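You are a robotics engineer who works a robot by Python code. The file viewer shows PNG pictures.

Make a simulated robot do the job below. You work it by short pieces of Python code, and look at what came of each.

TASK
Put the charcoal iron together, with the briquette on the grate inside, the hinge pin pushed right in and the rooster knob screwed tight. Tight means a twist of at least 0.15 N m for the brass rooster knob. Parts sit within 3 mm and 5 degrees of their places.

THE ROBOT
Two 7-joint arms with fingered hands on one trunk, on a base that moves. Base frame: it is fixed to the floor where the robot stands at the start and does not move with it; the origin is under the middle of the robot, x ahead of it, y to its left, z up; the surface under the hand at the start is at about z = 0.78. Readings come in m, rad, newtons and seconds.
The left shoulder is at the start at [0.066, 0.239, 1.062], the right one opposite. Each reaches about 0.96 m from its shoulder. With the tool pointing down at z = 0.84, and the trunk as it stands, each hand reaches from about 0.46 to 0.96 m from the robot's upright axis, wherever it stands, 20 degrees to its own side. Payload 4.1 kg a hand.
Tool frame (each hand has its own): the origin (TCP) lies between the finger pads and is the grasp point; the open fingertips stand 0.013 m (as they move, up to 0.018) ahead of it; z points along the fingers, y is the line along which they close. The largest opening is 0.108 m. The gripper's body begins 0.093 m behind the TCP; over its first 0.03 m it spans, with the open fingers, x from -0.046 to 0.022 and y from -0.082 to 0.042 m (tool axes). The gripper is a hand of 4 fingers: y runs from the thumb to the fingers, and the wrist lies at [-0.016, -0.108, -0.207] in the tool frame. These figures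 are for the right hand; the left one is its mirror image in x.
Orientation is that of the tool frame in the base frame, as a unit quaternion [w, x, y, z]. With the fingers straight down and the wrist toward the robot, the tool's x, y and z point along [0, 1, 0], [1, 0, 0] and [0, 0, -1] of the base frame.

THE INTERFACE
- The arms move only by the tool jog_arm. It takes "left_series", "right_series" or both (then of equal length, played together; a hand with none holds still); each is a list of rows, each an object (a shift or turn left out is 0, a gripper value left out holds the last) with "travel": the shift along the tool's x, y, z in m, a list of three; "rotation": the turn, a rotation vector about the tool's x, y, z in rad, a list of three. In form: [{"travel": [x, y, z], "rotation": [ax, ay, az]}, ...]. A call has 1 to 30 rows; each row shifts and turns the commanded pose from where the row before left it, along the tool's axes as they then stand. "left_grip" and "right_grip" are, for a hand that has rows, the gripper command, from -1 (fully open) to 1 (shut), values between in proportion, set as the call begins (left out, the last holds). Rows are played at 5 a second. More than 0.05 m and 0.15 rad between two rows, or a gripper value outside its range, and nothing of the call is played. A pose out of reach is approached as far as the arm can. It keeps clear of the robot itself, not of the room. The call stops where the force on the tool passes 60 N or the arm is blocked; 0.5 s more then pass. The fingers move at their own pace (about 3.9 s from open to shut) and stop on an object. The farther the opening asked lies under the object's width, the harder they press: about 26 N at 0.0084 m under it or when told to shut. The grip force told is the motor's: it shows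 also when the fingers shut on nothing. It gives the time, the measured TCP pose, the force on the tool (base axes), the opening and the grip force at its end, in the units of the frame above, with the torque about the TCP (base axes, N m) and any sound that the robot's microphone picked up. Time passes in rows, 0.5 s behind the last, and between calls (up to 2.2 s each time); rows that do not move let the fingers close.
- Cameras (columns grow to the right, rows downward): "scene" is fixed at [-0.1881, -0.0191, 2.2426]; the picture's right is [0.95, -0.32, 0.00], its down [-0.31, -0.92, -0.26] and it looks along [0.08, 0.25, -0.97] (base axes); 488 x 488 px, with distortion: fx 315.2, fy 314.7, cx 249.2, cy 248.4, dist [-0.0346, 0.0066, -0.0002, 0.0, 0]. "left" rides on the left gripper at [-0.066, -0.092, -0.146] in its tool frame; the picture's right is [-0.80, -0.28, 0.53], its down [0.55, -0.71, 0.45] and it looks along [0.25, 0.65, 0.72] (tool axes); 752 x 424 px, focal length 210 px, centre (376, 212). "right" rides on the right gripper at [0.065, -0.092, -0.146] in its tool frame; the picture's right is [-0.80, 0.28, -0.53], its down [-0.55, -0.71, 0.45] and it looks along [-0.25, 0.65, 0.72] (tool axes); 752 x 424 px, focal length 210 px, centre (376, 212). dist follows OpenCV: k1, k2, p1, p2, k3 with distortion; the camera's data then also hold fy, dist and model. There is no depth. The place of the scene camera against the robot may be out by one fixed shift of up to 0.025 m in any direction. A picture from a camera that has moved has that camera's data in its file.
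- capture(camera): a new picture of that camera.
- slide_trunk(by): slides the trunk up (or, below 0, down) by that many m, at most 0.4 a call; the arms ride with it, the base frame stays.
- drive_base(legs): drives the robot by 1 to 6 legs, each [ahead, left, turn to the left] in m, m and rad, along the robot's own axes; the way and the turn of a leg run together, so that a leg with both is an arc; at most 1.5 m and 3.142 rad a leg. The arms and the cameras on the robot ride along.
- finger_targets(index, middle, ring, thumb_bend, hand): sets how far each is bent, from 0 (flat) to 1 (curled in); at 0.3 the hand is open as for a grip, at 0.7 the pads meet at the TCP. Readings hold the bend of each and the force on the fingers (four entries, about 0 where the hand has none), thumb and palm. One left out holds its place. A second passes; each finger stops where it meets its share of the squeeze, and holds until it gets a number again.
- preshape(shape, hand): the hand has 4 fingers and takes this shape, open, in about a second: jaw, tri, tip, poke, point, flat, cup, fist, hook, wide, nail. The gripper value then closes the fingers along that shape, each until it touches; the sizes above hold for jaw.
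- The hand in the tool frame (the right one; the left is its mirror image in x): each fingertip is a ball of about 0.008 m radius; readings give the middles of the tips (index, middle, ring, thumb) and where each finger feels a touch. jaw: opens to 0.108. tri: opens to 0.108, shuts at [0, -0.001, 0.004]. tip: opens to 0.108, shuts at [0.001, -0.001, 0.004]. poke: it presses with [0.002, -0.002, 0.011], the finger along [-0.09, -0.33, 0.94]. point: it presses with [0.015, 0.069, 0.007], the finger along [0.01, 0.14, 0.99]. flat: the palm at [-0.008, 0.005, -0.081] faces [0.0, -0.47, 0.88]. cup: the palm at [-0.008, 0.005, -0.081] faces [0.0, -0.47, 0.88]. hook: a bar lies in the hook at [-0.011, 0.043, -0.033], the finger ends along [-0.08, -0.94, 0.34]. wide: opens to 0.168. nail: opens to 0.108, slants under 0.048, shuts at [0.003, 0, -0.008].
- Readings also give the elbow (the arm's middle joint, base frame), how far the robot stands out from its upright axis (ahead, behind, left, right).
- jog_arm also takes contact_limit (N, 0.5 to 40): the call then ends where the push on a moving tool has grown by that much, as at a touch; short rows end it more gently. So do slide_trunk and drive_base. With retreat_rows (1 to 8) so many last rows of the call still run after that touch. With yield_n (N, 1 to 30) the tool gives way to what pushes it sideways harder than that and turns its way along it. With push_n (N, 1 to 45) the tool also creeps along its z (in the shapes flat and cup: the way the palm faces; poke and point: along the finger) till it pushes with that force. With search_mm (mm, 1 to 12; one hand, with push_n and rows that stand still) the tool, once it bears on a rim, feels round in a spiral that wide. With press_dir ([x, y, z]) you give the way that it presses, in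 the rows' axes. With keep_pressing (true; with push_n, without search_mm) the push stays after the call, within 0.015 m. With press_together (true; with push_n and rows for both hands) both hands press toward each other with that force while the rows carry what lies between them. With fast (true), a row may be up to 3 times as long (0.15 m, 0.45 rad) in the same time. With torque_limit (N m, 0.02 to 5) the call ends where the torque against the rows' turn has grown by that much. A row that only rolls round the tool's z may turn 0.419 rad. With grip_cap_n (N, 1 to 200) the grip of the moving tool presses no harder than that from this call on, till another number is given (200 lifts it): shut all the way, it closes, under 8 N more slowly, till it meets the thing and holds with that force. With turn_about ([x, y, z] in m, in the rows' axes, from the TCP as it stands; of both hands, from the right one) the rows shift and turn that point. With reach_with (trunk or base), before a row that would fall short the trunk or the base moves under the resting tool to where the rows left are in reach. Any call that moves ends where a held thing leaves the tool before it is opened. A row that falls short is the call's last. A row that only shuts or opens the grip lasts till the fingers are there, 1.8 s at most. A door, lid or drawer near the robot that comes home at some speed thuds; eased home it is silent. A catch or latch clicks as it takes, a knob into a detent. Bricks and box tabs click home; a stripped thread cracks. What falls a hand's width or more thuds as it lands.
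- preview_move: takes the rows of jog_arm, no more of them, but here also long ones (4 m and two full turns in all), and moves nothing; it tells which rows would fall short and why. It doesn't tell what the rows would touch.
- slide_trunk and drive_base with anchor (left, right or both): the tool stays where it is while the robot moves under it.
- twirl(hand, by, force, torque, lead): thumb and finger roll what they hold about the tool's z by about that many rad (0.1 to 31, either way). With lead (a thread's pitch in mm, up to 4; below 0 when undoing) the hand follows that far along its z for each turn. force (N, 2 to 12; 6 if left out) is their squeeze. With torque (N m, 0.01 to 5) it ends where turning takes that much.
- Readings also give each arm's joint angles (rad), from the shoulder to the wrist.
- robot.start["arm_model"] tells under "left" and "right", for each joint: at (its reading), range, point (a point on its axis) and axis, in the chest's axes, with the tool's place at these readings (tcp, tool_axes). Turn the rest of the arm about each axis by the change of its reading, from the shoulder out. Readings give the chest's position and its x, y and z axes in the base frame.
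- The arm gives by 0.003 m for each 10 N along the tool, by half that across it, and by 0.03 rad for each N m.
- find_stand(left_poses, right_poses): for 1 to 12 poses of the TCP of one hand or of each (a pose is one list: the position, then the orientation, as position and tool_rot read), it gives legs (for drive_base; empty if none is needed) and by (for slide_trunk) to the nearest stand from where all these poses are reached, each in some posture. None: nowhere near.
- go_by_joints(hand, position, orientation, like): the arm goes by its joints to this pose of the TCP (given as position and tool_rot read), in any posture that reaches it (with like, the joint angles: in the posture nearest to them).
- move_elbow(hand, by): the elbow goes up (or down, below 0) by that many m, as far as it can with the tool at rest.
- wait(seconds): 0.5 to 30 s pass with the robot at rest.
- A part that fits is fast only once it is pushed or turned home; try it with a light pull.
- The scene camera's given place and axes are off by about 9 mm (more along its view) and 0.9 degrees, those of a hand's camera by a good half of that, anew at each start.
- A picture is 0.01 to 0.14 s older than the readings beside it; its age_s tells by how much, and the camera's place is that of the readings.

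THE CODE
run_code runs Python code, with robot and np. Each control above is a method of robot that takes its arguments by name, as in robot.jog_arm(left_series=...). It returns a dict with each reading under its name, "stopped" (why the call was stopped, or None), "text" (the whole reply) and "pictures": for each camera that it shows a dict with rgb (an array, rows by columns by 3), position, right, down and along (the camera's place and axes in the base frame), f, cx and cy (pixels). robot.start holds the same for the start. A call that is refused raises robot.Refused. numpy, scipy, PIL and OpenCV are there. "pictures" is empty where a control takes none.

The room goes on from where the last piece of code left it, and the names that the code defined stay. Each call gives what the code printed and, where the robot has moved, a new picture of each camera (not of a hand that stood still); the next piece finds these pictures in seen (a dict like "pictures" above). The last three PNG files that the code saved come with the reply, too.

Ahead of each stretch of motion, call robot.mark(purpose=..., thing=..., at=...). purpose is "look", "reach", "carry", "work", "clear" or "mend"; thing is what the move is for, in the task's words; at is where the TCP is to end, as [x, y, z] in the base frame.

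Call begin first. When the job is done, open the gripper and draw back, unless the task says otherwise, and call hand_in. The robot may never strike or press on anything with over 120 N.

Request:
begin()

```text
The code runs in /workdir/runs/start0.
time_s: 0.0
left_position: [0.4068, 0.5397, 1.0888]
left_tool_rot: [0.0, 0.708, 0.706, -0.001]
left_ft_force: [0.4, -0.5, 0.0]
left_ft_torque: [-0.01, -0.04, 0.0]
left_grip_width: 0.1075
left_gripper_force: 0.1
left_shape: jaw
left_bend: [0.3, 0.3, 0.3, 0.3]
left_finger forces: [0.1, 0.0, 0.0, 0.1, 0.0, 0.0]
left_fingertips: [[-0.0078, 0.0608, 0.0038], [0.0092, 0.0625, 0.0035], [0.0287, 0.0617, -0.0004], [0.007, -0.061, 0.002]]
left_joint angles: [-0.202, 1.491, 1.007, 2.166, 1.653, -1.717, 0.496]
left_elbow: [0.0595, 0.6226, 1.0594]
right_position: [0.6255, 0.0706, 1.0763]
right_tool_rot: [0.0, 0.707, 0.707, -0.001]
right_ft_force: [0.4, -0.2, -0.8]
right_ft_torque: [0.03, 0.01, -0.03]
right_grip_width: 0.1079
right_gripper_force: 0.1
right_shape: jaw
right_bend: [0.3, 0.3, 0.3, 0.3]
right_finger forces: [0.0, 0.1, 0.0, 0.0, 0.0, 0.0]
right_fingertips: [[0.009, 0.0609, 0.0036], [-0.0095, 0.062, 0.0044], [-0.0277, 0.0622, 0.0004], [-0.0064, -0.0616, 0.0019]]
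right_joint angles: [1.845, 0.567, -1.091, 1.405, -1.892, 1.642, -1.951]
right_elbow: [0.4491, -0.2662, 1.2188]
trunk travel left (down, up): [-0.568, 0.372]
robot x, y, heading: [0.0, 0.0007, -0.003]
stands out: [0.707, 0.289, 0.694, 0.337]
chest position: [0.0033, 0.0031, 1.0607]
chest axes: [[1.0, 0.0, -0.0032], [0.0, 1.0, -0.0022], [0.0032, 0.0022, 1.0]]
at 0 s; pictures: scene, right, left
```

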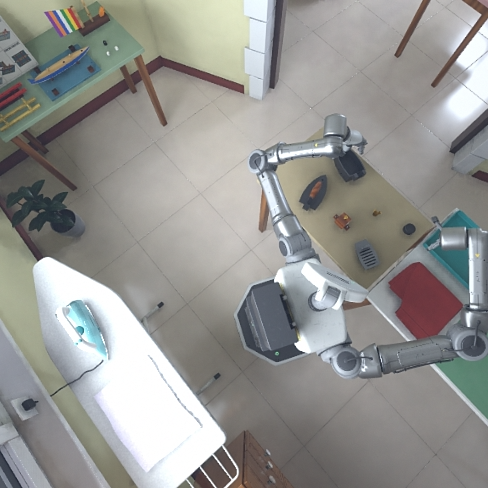

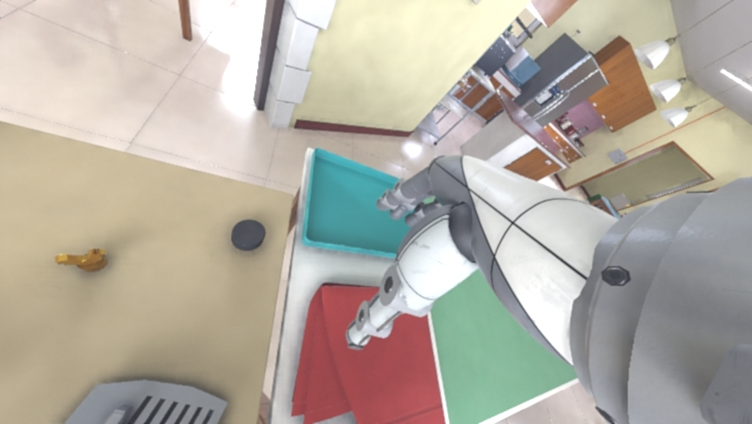

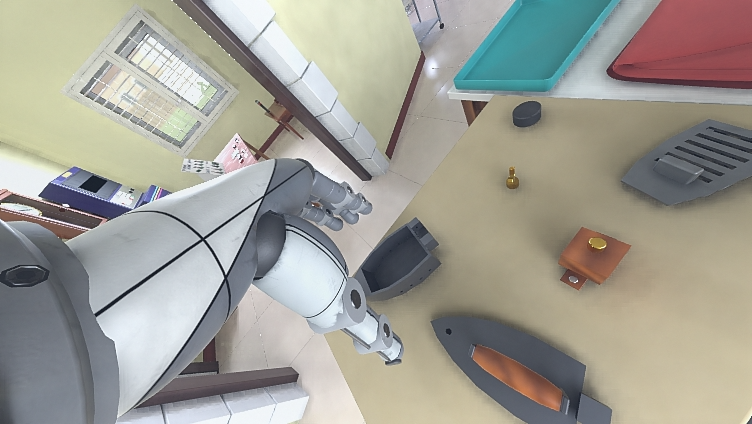

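```python
from PIL import Image
import cv2, json
S=robot.start
print(S.keys())
P=S['pictures']
for k,p in P.items():
    print(k,{a:(b if a!='rgb' else b.shape) for a,b in p.items()})
def crop(p,box,s,name):
    im=Image.fromarray(p['rgb']).crop(box)
    im=im.resize((im.width*s,im.height*s),Image.LANCZOS); im.save(name)
crop(P['scene'],(260,110,460,310),5,'a.png')
crop(P['left'],(330,80,752,424),3,'b.png')
crop(P['right'],(0,150,320,424),3,'c.png')
print(S['arm_model'])
```

```text
dict_keys(['stopped', 'text', 'time_s', 'left_position', 'left_tool_rot', 'left_ft_force', 'left_ft_torque', 'left_grip_width', 'left_gripper_force', 'left_shape', 'left_bend', 'left_finger forces', 'left_fingertips', 'left_joint angles', 'left_elbow', 'right_position', 'right_tool_rot', 'right_ft_force', 'right_ft_torque', 'right_grip_width', 'right_gripper_force', 'right_shape', 'right_bend', 'right_finger forces', 'right_fingertips', 'right_joint angles', 'right_elbow', 'trunk travel left (down, up)', 'robot x, y, heading', 'stands out', 'chest position', 'chest axes', 'pictures', 'arm_model'])
scene {'position': array([-0.1881, -0.0191,  2.2426]), 'right': array([ 0.9487, -0.3162,  0.    ]), 'down': array([-0.3052, -0.9157, -0.2613]), 'along': array([ 0.0826,  0.2479, -0.9653]), 'f': 315.2, 'cx': 249.2, 'cy': 248.4, 'fy': 314.7, 'dist': array([-0.0346,  0.0066, -0.0002,  0.    ,  0.    ]), 'model': 'radial', 'age_s': 0.106, 'rgb': (488, 488, 3)}
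right {'position': array([0.5335, 0.1354, 1.2235]), 'right': array([ 0.2827, -0.7974,  0.5331]), 'down': array([-0.7064, -0.5491, -0.4466]), 'along': array([ 0.6488, -0.2504, -0.7186]), 'f': 209.7, 'cx': 376.0, 'cy': 212.0, 'age_s': 0.05, 'rgb': (424, 752, 3)}
left {'position': array([0.3142, 0.474 , 1.234 ]), 'right': array([-0.2845, -0.7984, -0.5306]), 'down': array([-0.7057,  0.549 , -0.4478]), 'along': array([ 0.6488,  0.247 , -0.7196]), 'f': 209.7, 'cx': 376.0, 'cy': 212.0, 'age_s': 0.022, 'rgb': (424, 752, 3)}
{'left': {'at': [-0.20228, 1.48999, 1.00636, 2.16613, 1.65283, -1.71671, 0.49515], 'range': [[-1.15192, 2.96706], [-0.40143, 2.56563], [-2.56563, 2.56563], [0.03491, 2.51327], [-2.86234, 2.86234], [-2.00713, 2.00713], [-3.00197, 3.00197]], 'point': [[0.0666, 0.1633, 0.0009], [0.0622, 0.2367, 0.0015], [0.0537, 0.351, -0.0067], [0.0551, 0.6208, -0.003], [0.129, 0.5987, 0.0758], [0.2893, 0.5499, 0.2388], [0.3226, 0.55, 0.1951]], 'axis': [[0.001, -0.9547, -0.2977], [0.9802, 0.0598, -0.1887], [0.0744, -0.9947, 0.0714], [0.7301, 0.0056, -0.6833], [-0.6041, 0.4725, -0.6417], [-0.3781, -0.8788, -0.2912], [-0.6061, -0.0027, 0.7954]], 'slides': [False, False, False, False, False, False, False], 'tcp': [0.3986, 0.5344, 0.0324], 'tool_axes': [[0.0002, 1.0, 0.0035], [1.0, -0.0002, 0.0054], [0.0054, 0.0035, -1.0]]}, 'right': {'at': [1.84464, 0.56793, -1.09153, 1.40586, -1.89229, 1.64288, -1.95215], 'range': [[-1.15192, 2.96706], [-0.40143, 2.56563], [-2.56563, 2.56563], [0.03491, 2.51327], [-2.86234, 2.86234], [-2.00713, 2.00713], [-3.00197, 3.00197]], 'point': [[0.0666, -0.168, 0.0001], [0.0874, -0.2335, 0.0265], [0.194, -0.2538, 0.0644], [0.4457, -0.2706, 0.1602], [0.5006, -0.1834, 0.1994], [0.509, 0.0486, 0.2269], [0.5423, 0.0487, 0.1831]], 'axis': [[-0.0009, -0.956, 0.2934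], [0.2734, -0.2824, -0.9195], [0.9273, -0.1765, 0.33], [-0.3604, -0.1841, 0.9144], [0.2516, 0.9248, 0.2854], [-0.7383, 0.3741, -0.5613], [0.6061, 0.0027, -0.7954]], 'slides': [False, False, False, False, False, False, False], 'tcp': [0.6183, 0.0654, 0.0205], 'tool_axes': [[0.0001, 1.0, 0.0034], [1.0, -0.0001, 0.0054], [0.0054, 0.0034, -1.0]]}}
at 0 s; pictures: a.png, b.png, c.png
```

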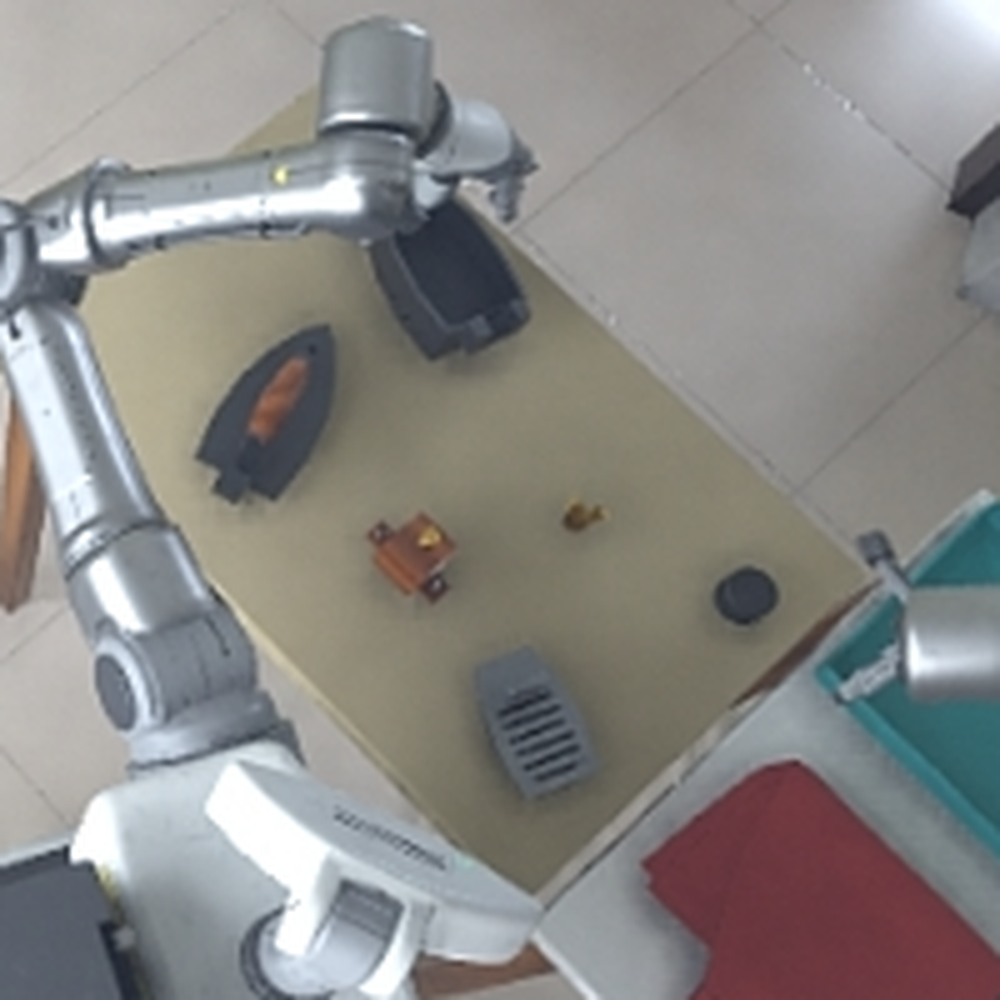

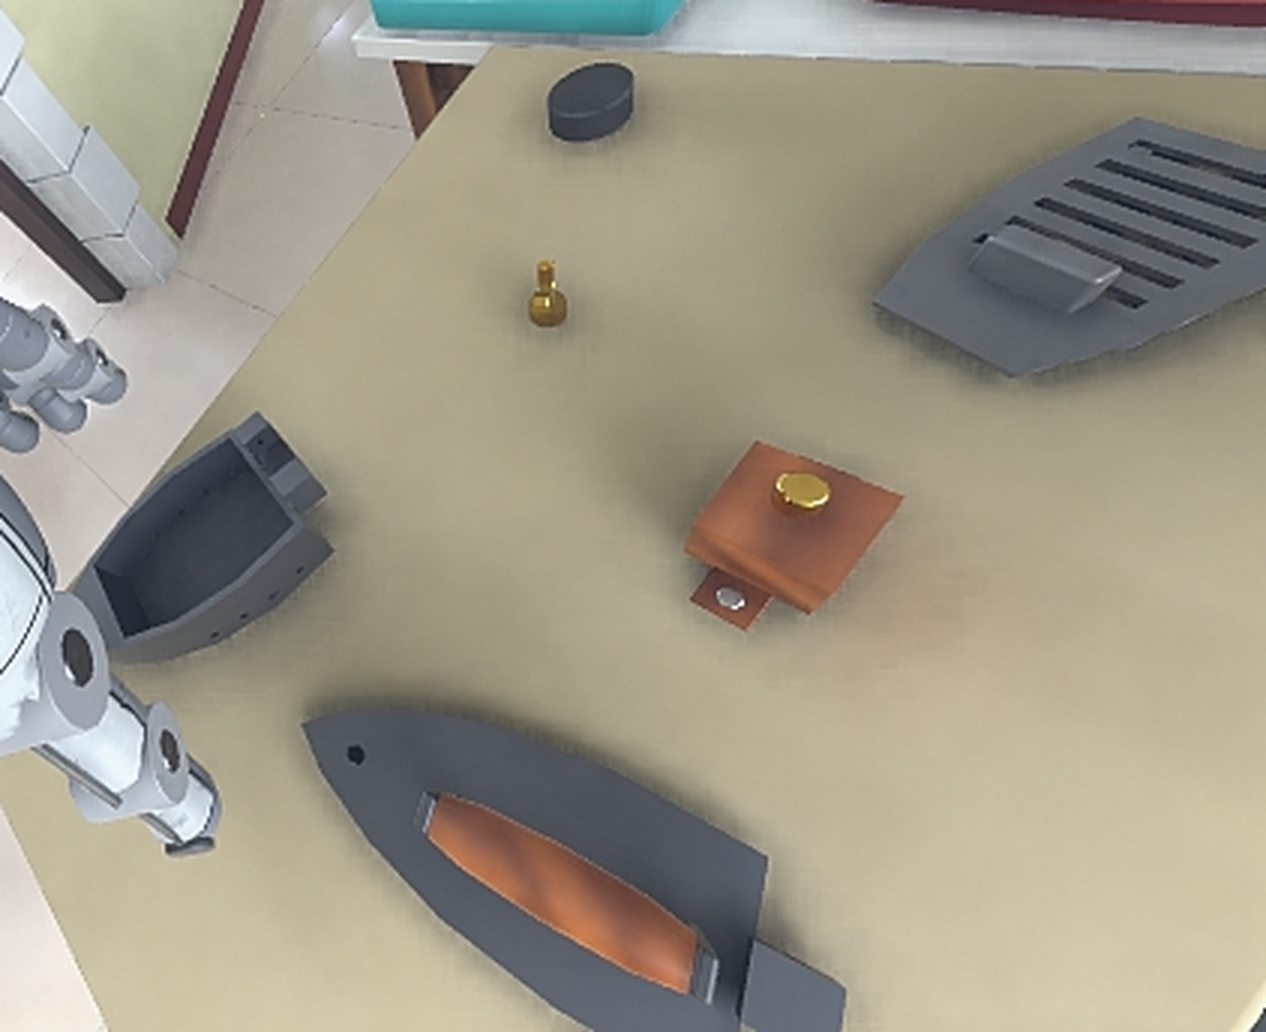

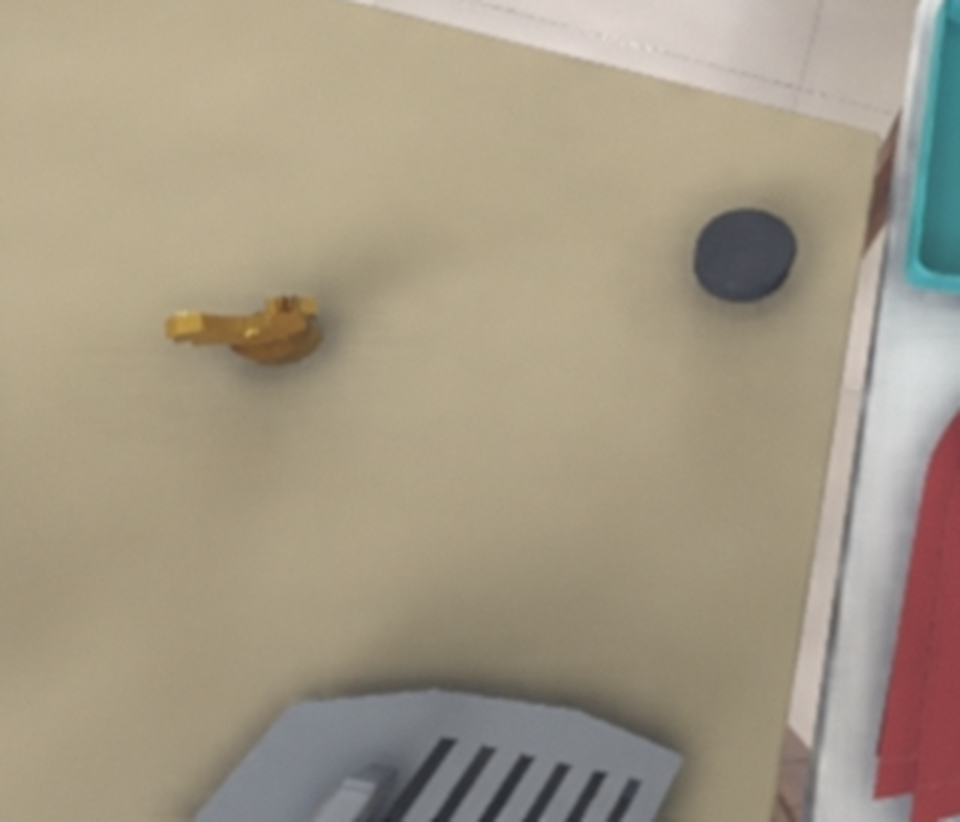

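```python
from scipy.spatial.transform import Rotation as Rot
from PIL import ImageDraw
def cap(cam,n=1):
    acc=None
    for i in range(n):
        r=robot.capture(camera=cam)
        p=r['pictures'][cam]
        acc=p['rgb'].astype(float) if acc is None else acc+p['rgb']
    p=dict(p); p['rgb']=np.clip(acc/n+0.5,0,255).astype(np.uint8); p['flt']=acc/n
    return p
def Rc(p): return np.array([p['right'],p['down'],p['along']]).T
def ray(p,u,v):
    x=(u-p['cx'])/p['f']; y=(v-p['cy'])/p.get('fy',p['f'])
    if 'dist' in p and p['dist'] is not None:
        K=np.array([[p['f'],0,p['cx']],[0,p.get('fy',p['f']),p['cy']],[0,0,1]])
        x,y=cv2.undistortPoints(np.array([[[u,v]]],float),K,np.array(p['dist']))[0,0]
    d=Rc(p)@np.array([x,y,1]); return d/np.linalg.norm(d)
def onz(p,u,v,z):
    d=ray(p,u,v); o=np.array(p['position']); return o+d*(z-o[2])/d[2]
def proj(p,X):
    X=np.atleast_2d(X); c=(X-np.array(p['position']))@np.linalg.inv(Rc(p)).T
    x=c[:,0]/c[:,2]; y=c[:,1]/c[:,2]
    if 'dist' in p and p['dist'] is not None:
        k1,k2,p1,p2,k3=p['dist']; r2=x*x+y*y; g=1+k1*r2+k2*r2*r2+k3*r2**3
        x,y=x*g+2*p1*x*y+p2*(r2+2*x*x), y*g+p1*(r2+2*y*y)+2*p2*x*y
    return np.stack([p['cx']+p['f']*x,p['cy']+p.get('fy',p['f'])*y],1)
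def tri(obs):
    A=np.zeros((3,3)); b=np.zeros(3)
    for p,u,v in obs:
        d=ray(p,u,v); M=np.eye(3)-np.outer(d,d); A+=M; b+=M@np.array(p['position'])
    X=np.linalg.solve(A,b)
    return X,[np.round(proj(p,X)[0]-[u,v],1) for p,u,v in obs]
def ortho(p,z,x0,x1,y0,y1,res,name=None,grid=0.05,gain=1.0):
    # picture: up = +x, right = -y
    xs=np.arange(x1,x0,-res); ys=np.arange(y1,y0,-res)
    Y,X=np.meshgrid(ys,xs)
    uv=proj(p,np.stack([X.ravel(),Y.ravel(),np.full(X.size,z)],1)).astype(np.float32)
    im=cv2.remap(p['rgb'],uv[:,0].reshape(X.shape),uv[:,1].reshape(X.shape),cv2.INTER_CUBIC)
    im=Image.fromarray(np.clip(im*gain,0,255).astype(np.uint8)); d=ImageDraw.Draw(im,'RGBA')
    if grid:
        for x in np.arange(np.ceil(x0/grid)*grid,x1,grid):
            r=(x1-x)/res; d.line([(0,r),(im.width,r)],fill=(255,255,255,60)); d.text((2,r),'%.3f'%x,fill=(255,0,0))
        for y in np.arange(np.ceil(y0/grid)*grid,y1,grid):
            c=(y1-y)/res; d.line([(c,0),(c,im.height)],fill=(255,255,255,60)); d.text((c,2),'%.3f'%y,fill=(255,0,0))
    if name: im.save(name)
    return im
def zoom(p,box,s,name=None,gain=1.0,step=10,pts=None,lines=None,gamma=1.0):
    a=p.get('flt',p['rgb']).astype(np.float32)
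    x0,y0,x1,y1=box
    W=(x1-x0)*s; H=(y1-y0)*s
    U,V=np.meshgrid(x0+np.arange(W)/s,y0+np.arange(H)/s)
    im=cv2.remap(a,U.astype(np.float32),V.astype(np.float32),cv2.INTER_CUBIC)
    im=255*(np.clip(im*gain,0,255)/255)**gamma
    im=Image.fromarray(im.astype(np.uint8)); d=ImageDraw.Draw(im,'RGBA')
    if step:
        for u in range(int(np.ceil(x0/step))*step,x1,step):
            d.line([((u-x0)*s,0),((u-x0)*s,8)],fill=(255,0,0)); d.text(((u-x0)*s+2,8),str(u),fill=(255,0,0))
        for v in range(int(np.ceil(y0/step))*step,y1,step):
            d.line([(0,(v-y0)*s),(8,(v-y0)*s)],fill=(255,0,0)); d.text((10,(v-y0)*s-4),str(v),fill=(255,0,0))
    if pts is not None:
        for u,v in proj(p,pts):
            a_,b_=(u-x0)*s,(v-y0)*s; d.ellipse([a_-2,b_-2,a_+2,b_+2],outline=(0,255,0))
    if lines is not None:
        for L in lines:
            uv=(proj(p,np.array(L))-[x0,y0])*s; d.line([tuple(q) for q in uv],fill=(0,255,0,160))
    if name: im.save(name)
    return im
L0=cap('left',6); R0=cap('right',6); S0=cap('scene',6)
ortho(S0,0.78,0.0,0.9,-0.1,0.9,0.001,'a.png')
ortho(L0,0.78,0.0,0.9,-0.1,0.9,0.001,'b.png')
zoom(L0,(340,205,460,315),9,'c.png',gain=1.6)
```

```text
at 0 s; pictures: a.png, b.png, c.png
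```

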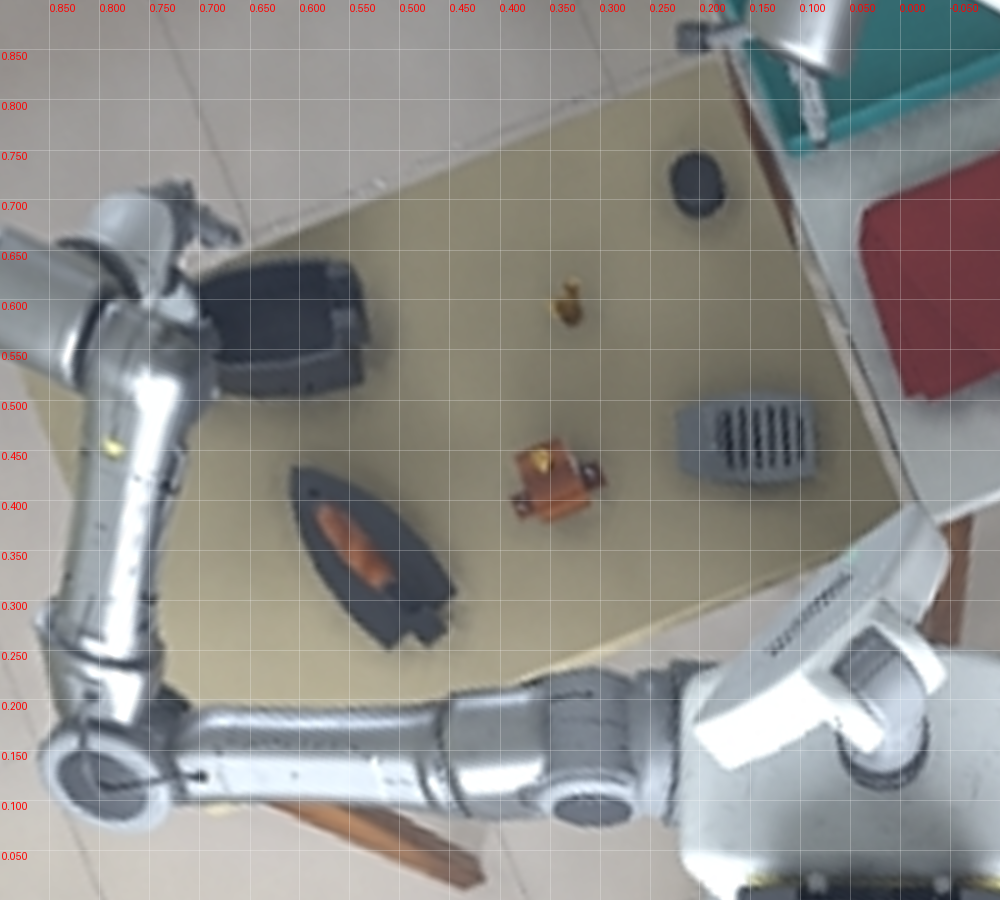

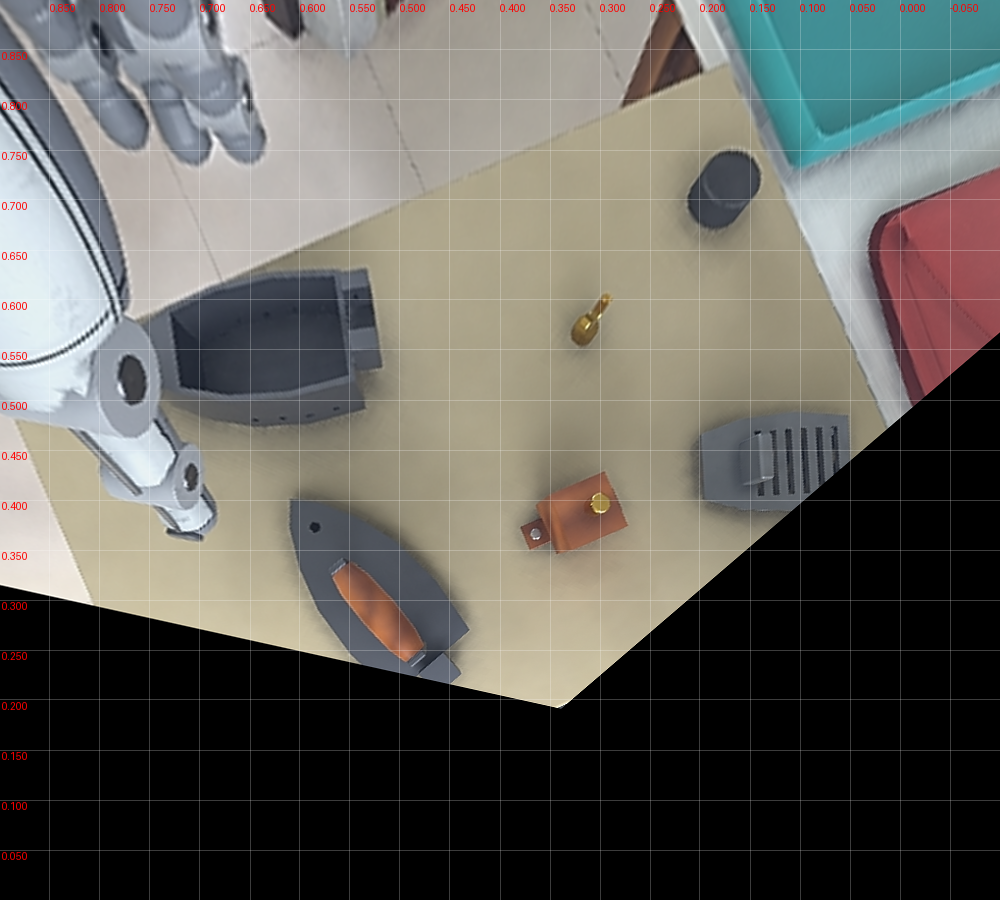

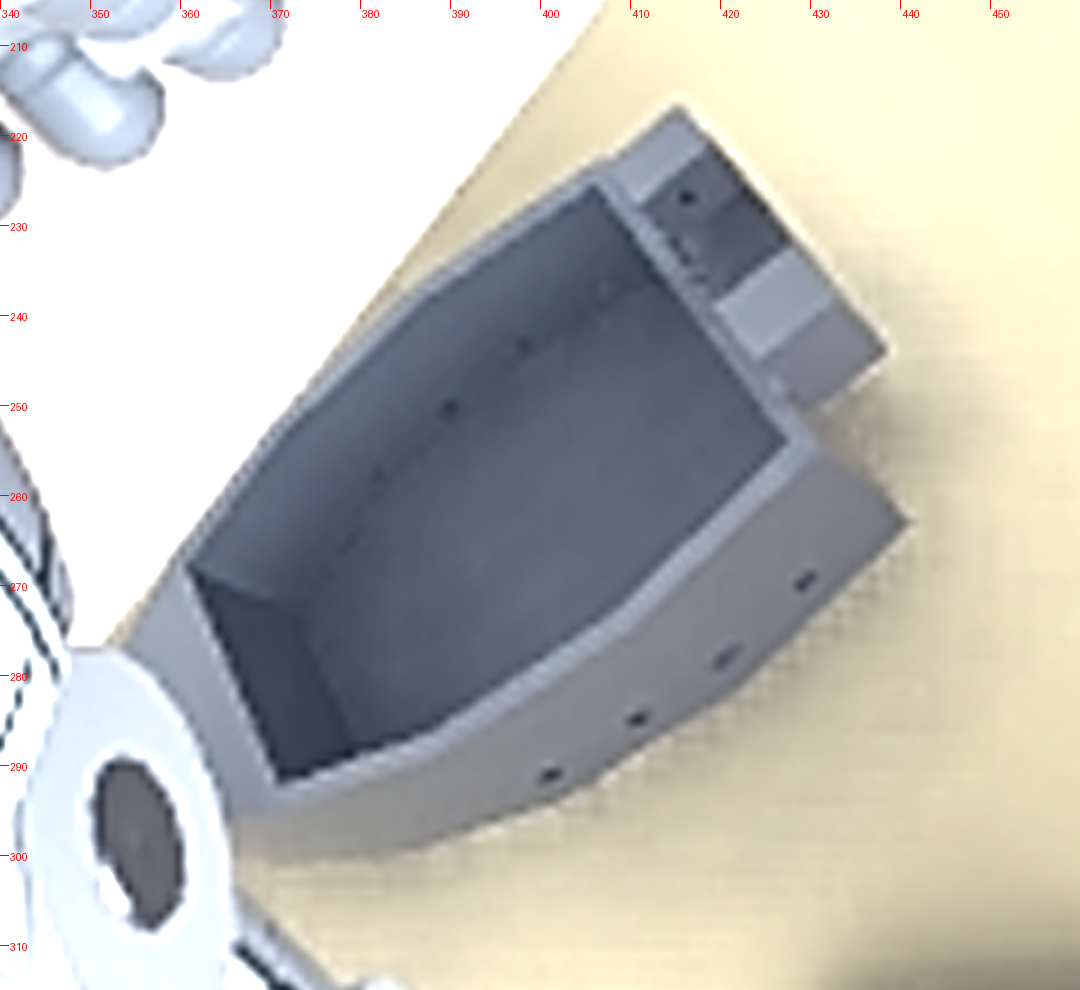

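```python
zoom(L0,(540,210,650,300),9,'a.png',gain=1.2)
zoom(L0,(420,300,630,424),5,'b.png',gain=1.6)
zoom(L0,(610,105,752,220),7,'c.png',gain=1.4)
```

```text
at 0 s; pictures: a.png, b.png, c.png
```

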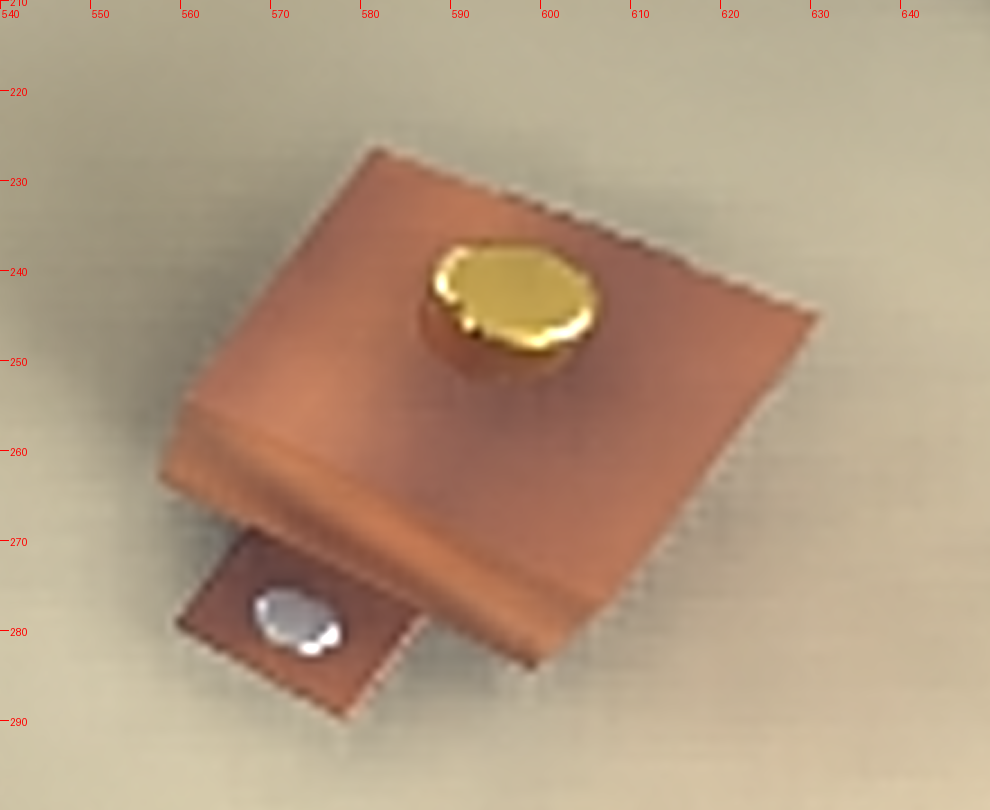

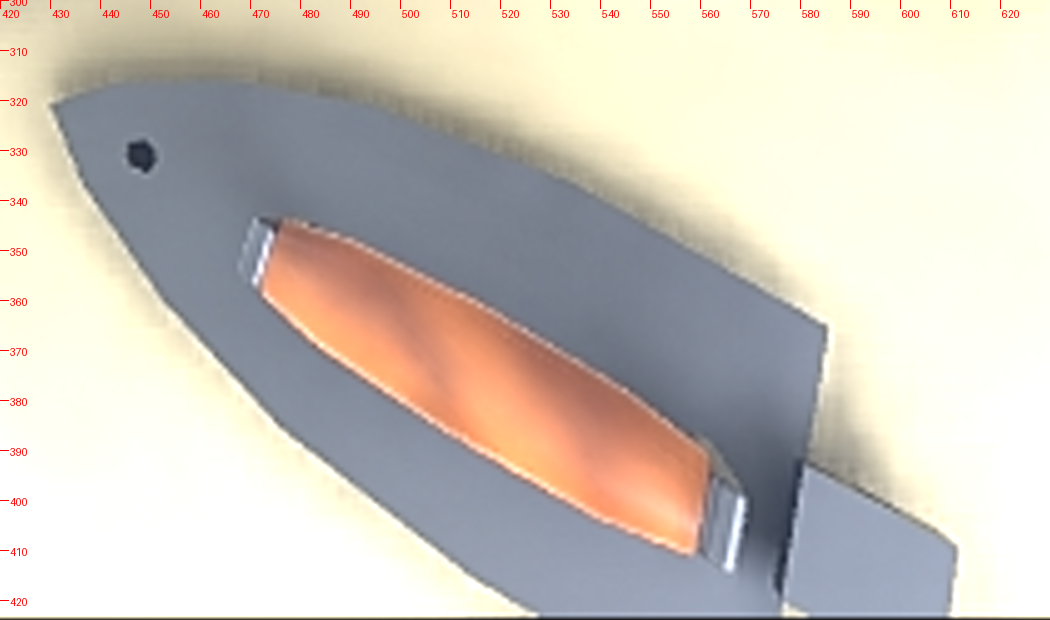

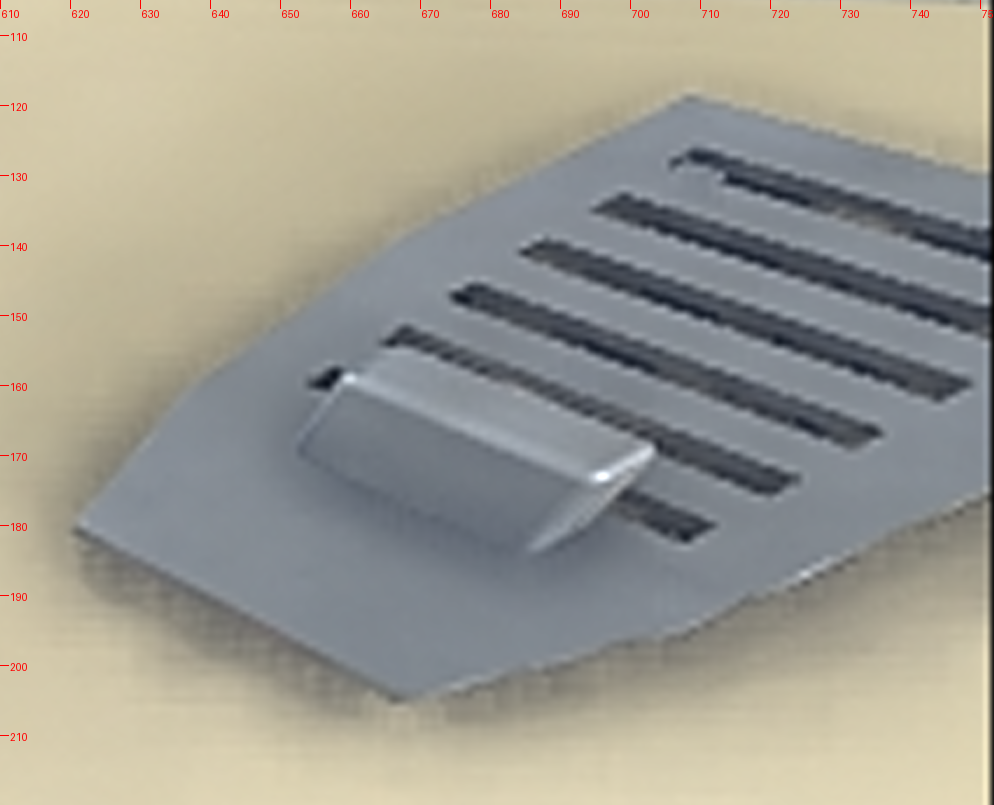

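```python
zoom(R0,(40,230,130,290),11,'a.png',gain=1.2)
zoom(L0,(490,90,560,200),9,'b.png',gain=1.4)
ortho(R0,0.78,0.0,0.9,-0.1,0.9,0.001,'c.png')
```

```text
at 0 s; pictures: a.png, b.png, c.png
```

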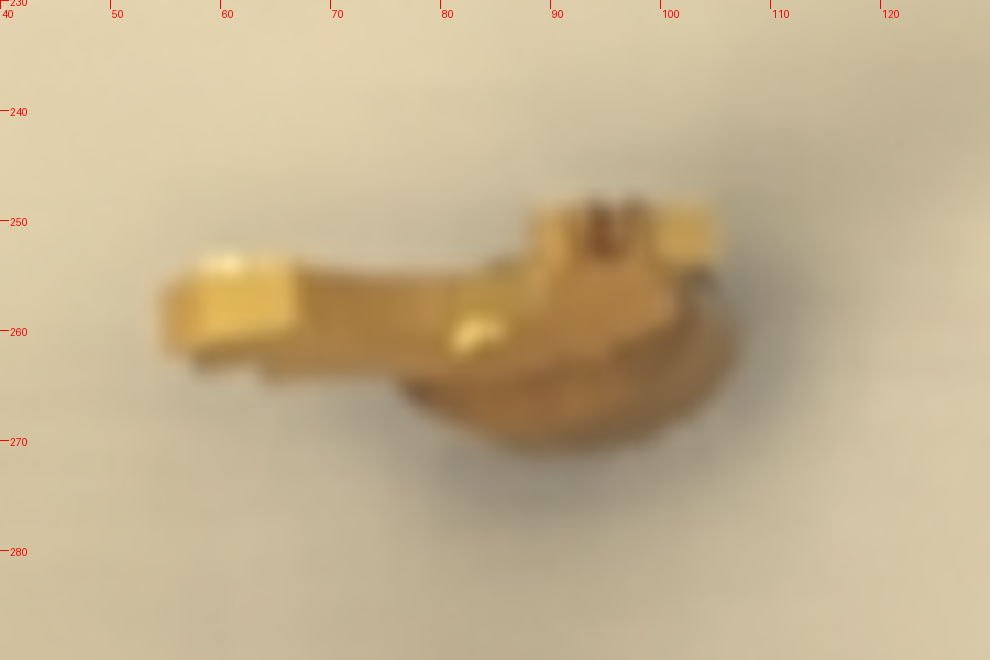

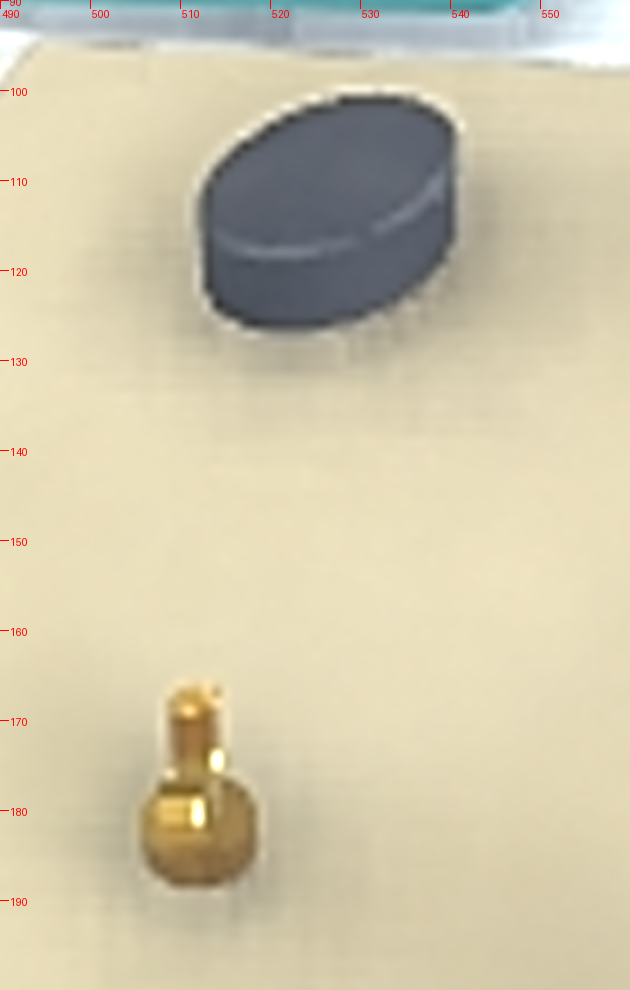

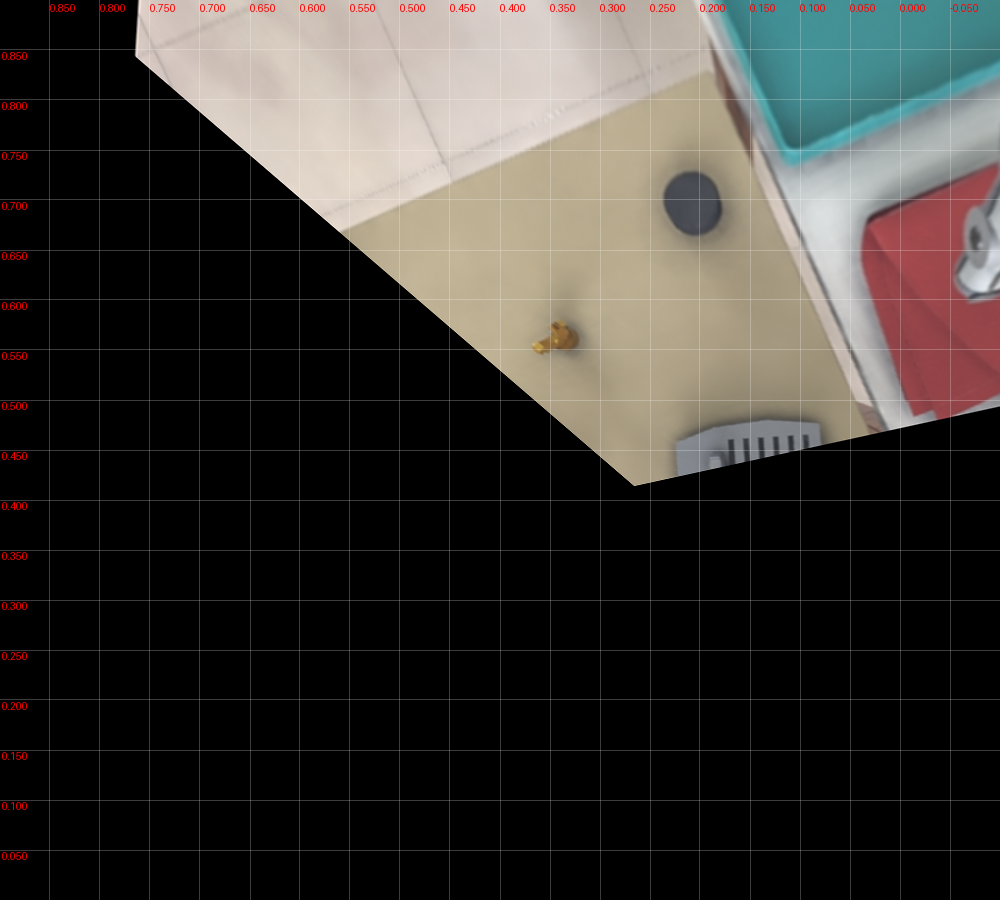

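```python
zoom(R0,(50,360,250,424),6,'a.png',gain=1.2)
zoom(R0,(215,175,315,265),9,'b.png',gain=1.4)
zoom(S0,(295,140,425,280),8,'c.png',gain=1.3)
print(tri([(R0,98,384),(L0,620.5,180)]))
print(tri([(R0,227.3,402.3),(L0,708.5,118.5)]))
print(tri([(R0,248,234),(L0,526.5,109)]))
print(tri([(R0,92,261),(L0,512,182)]))
```

```text
(array([0.45982325, 0.21689501, 0.80597994]), [array([-1. ,  3.3]), array([-2.7, -0.3])])
(array([0.47698898, 0.08274043, 0.80962789]), [array([-0.3,  3.9]), array([-4.8,  0.3])])
(array([0.67873801, 0.19990413, 0.82874262]), [array([-0. ,  0.2]), array([-0.2, -0. ])])
(array([0.55924813, 0.32454312, 0.80402065]), [array([-0.4,  1.6]), array([-1. , -0.3])])
at 0 s; pictures: a.png, b.png, c.png
```

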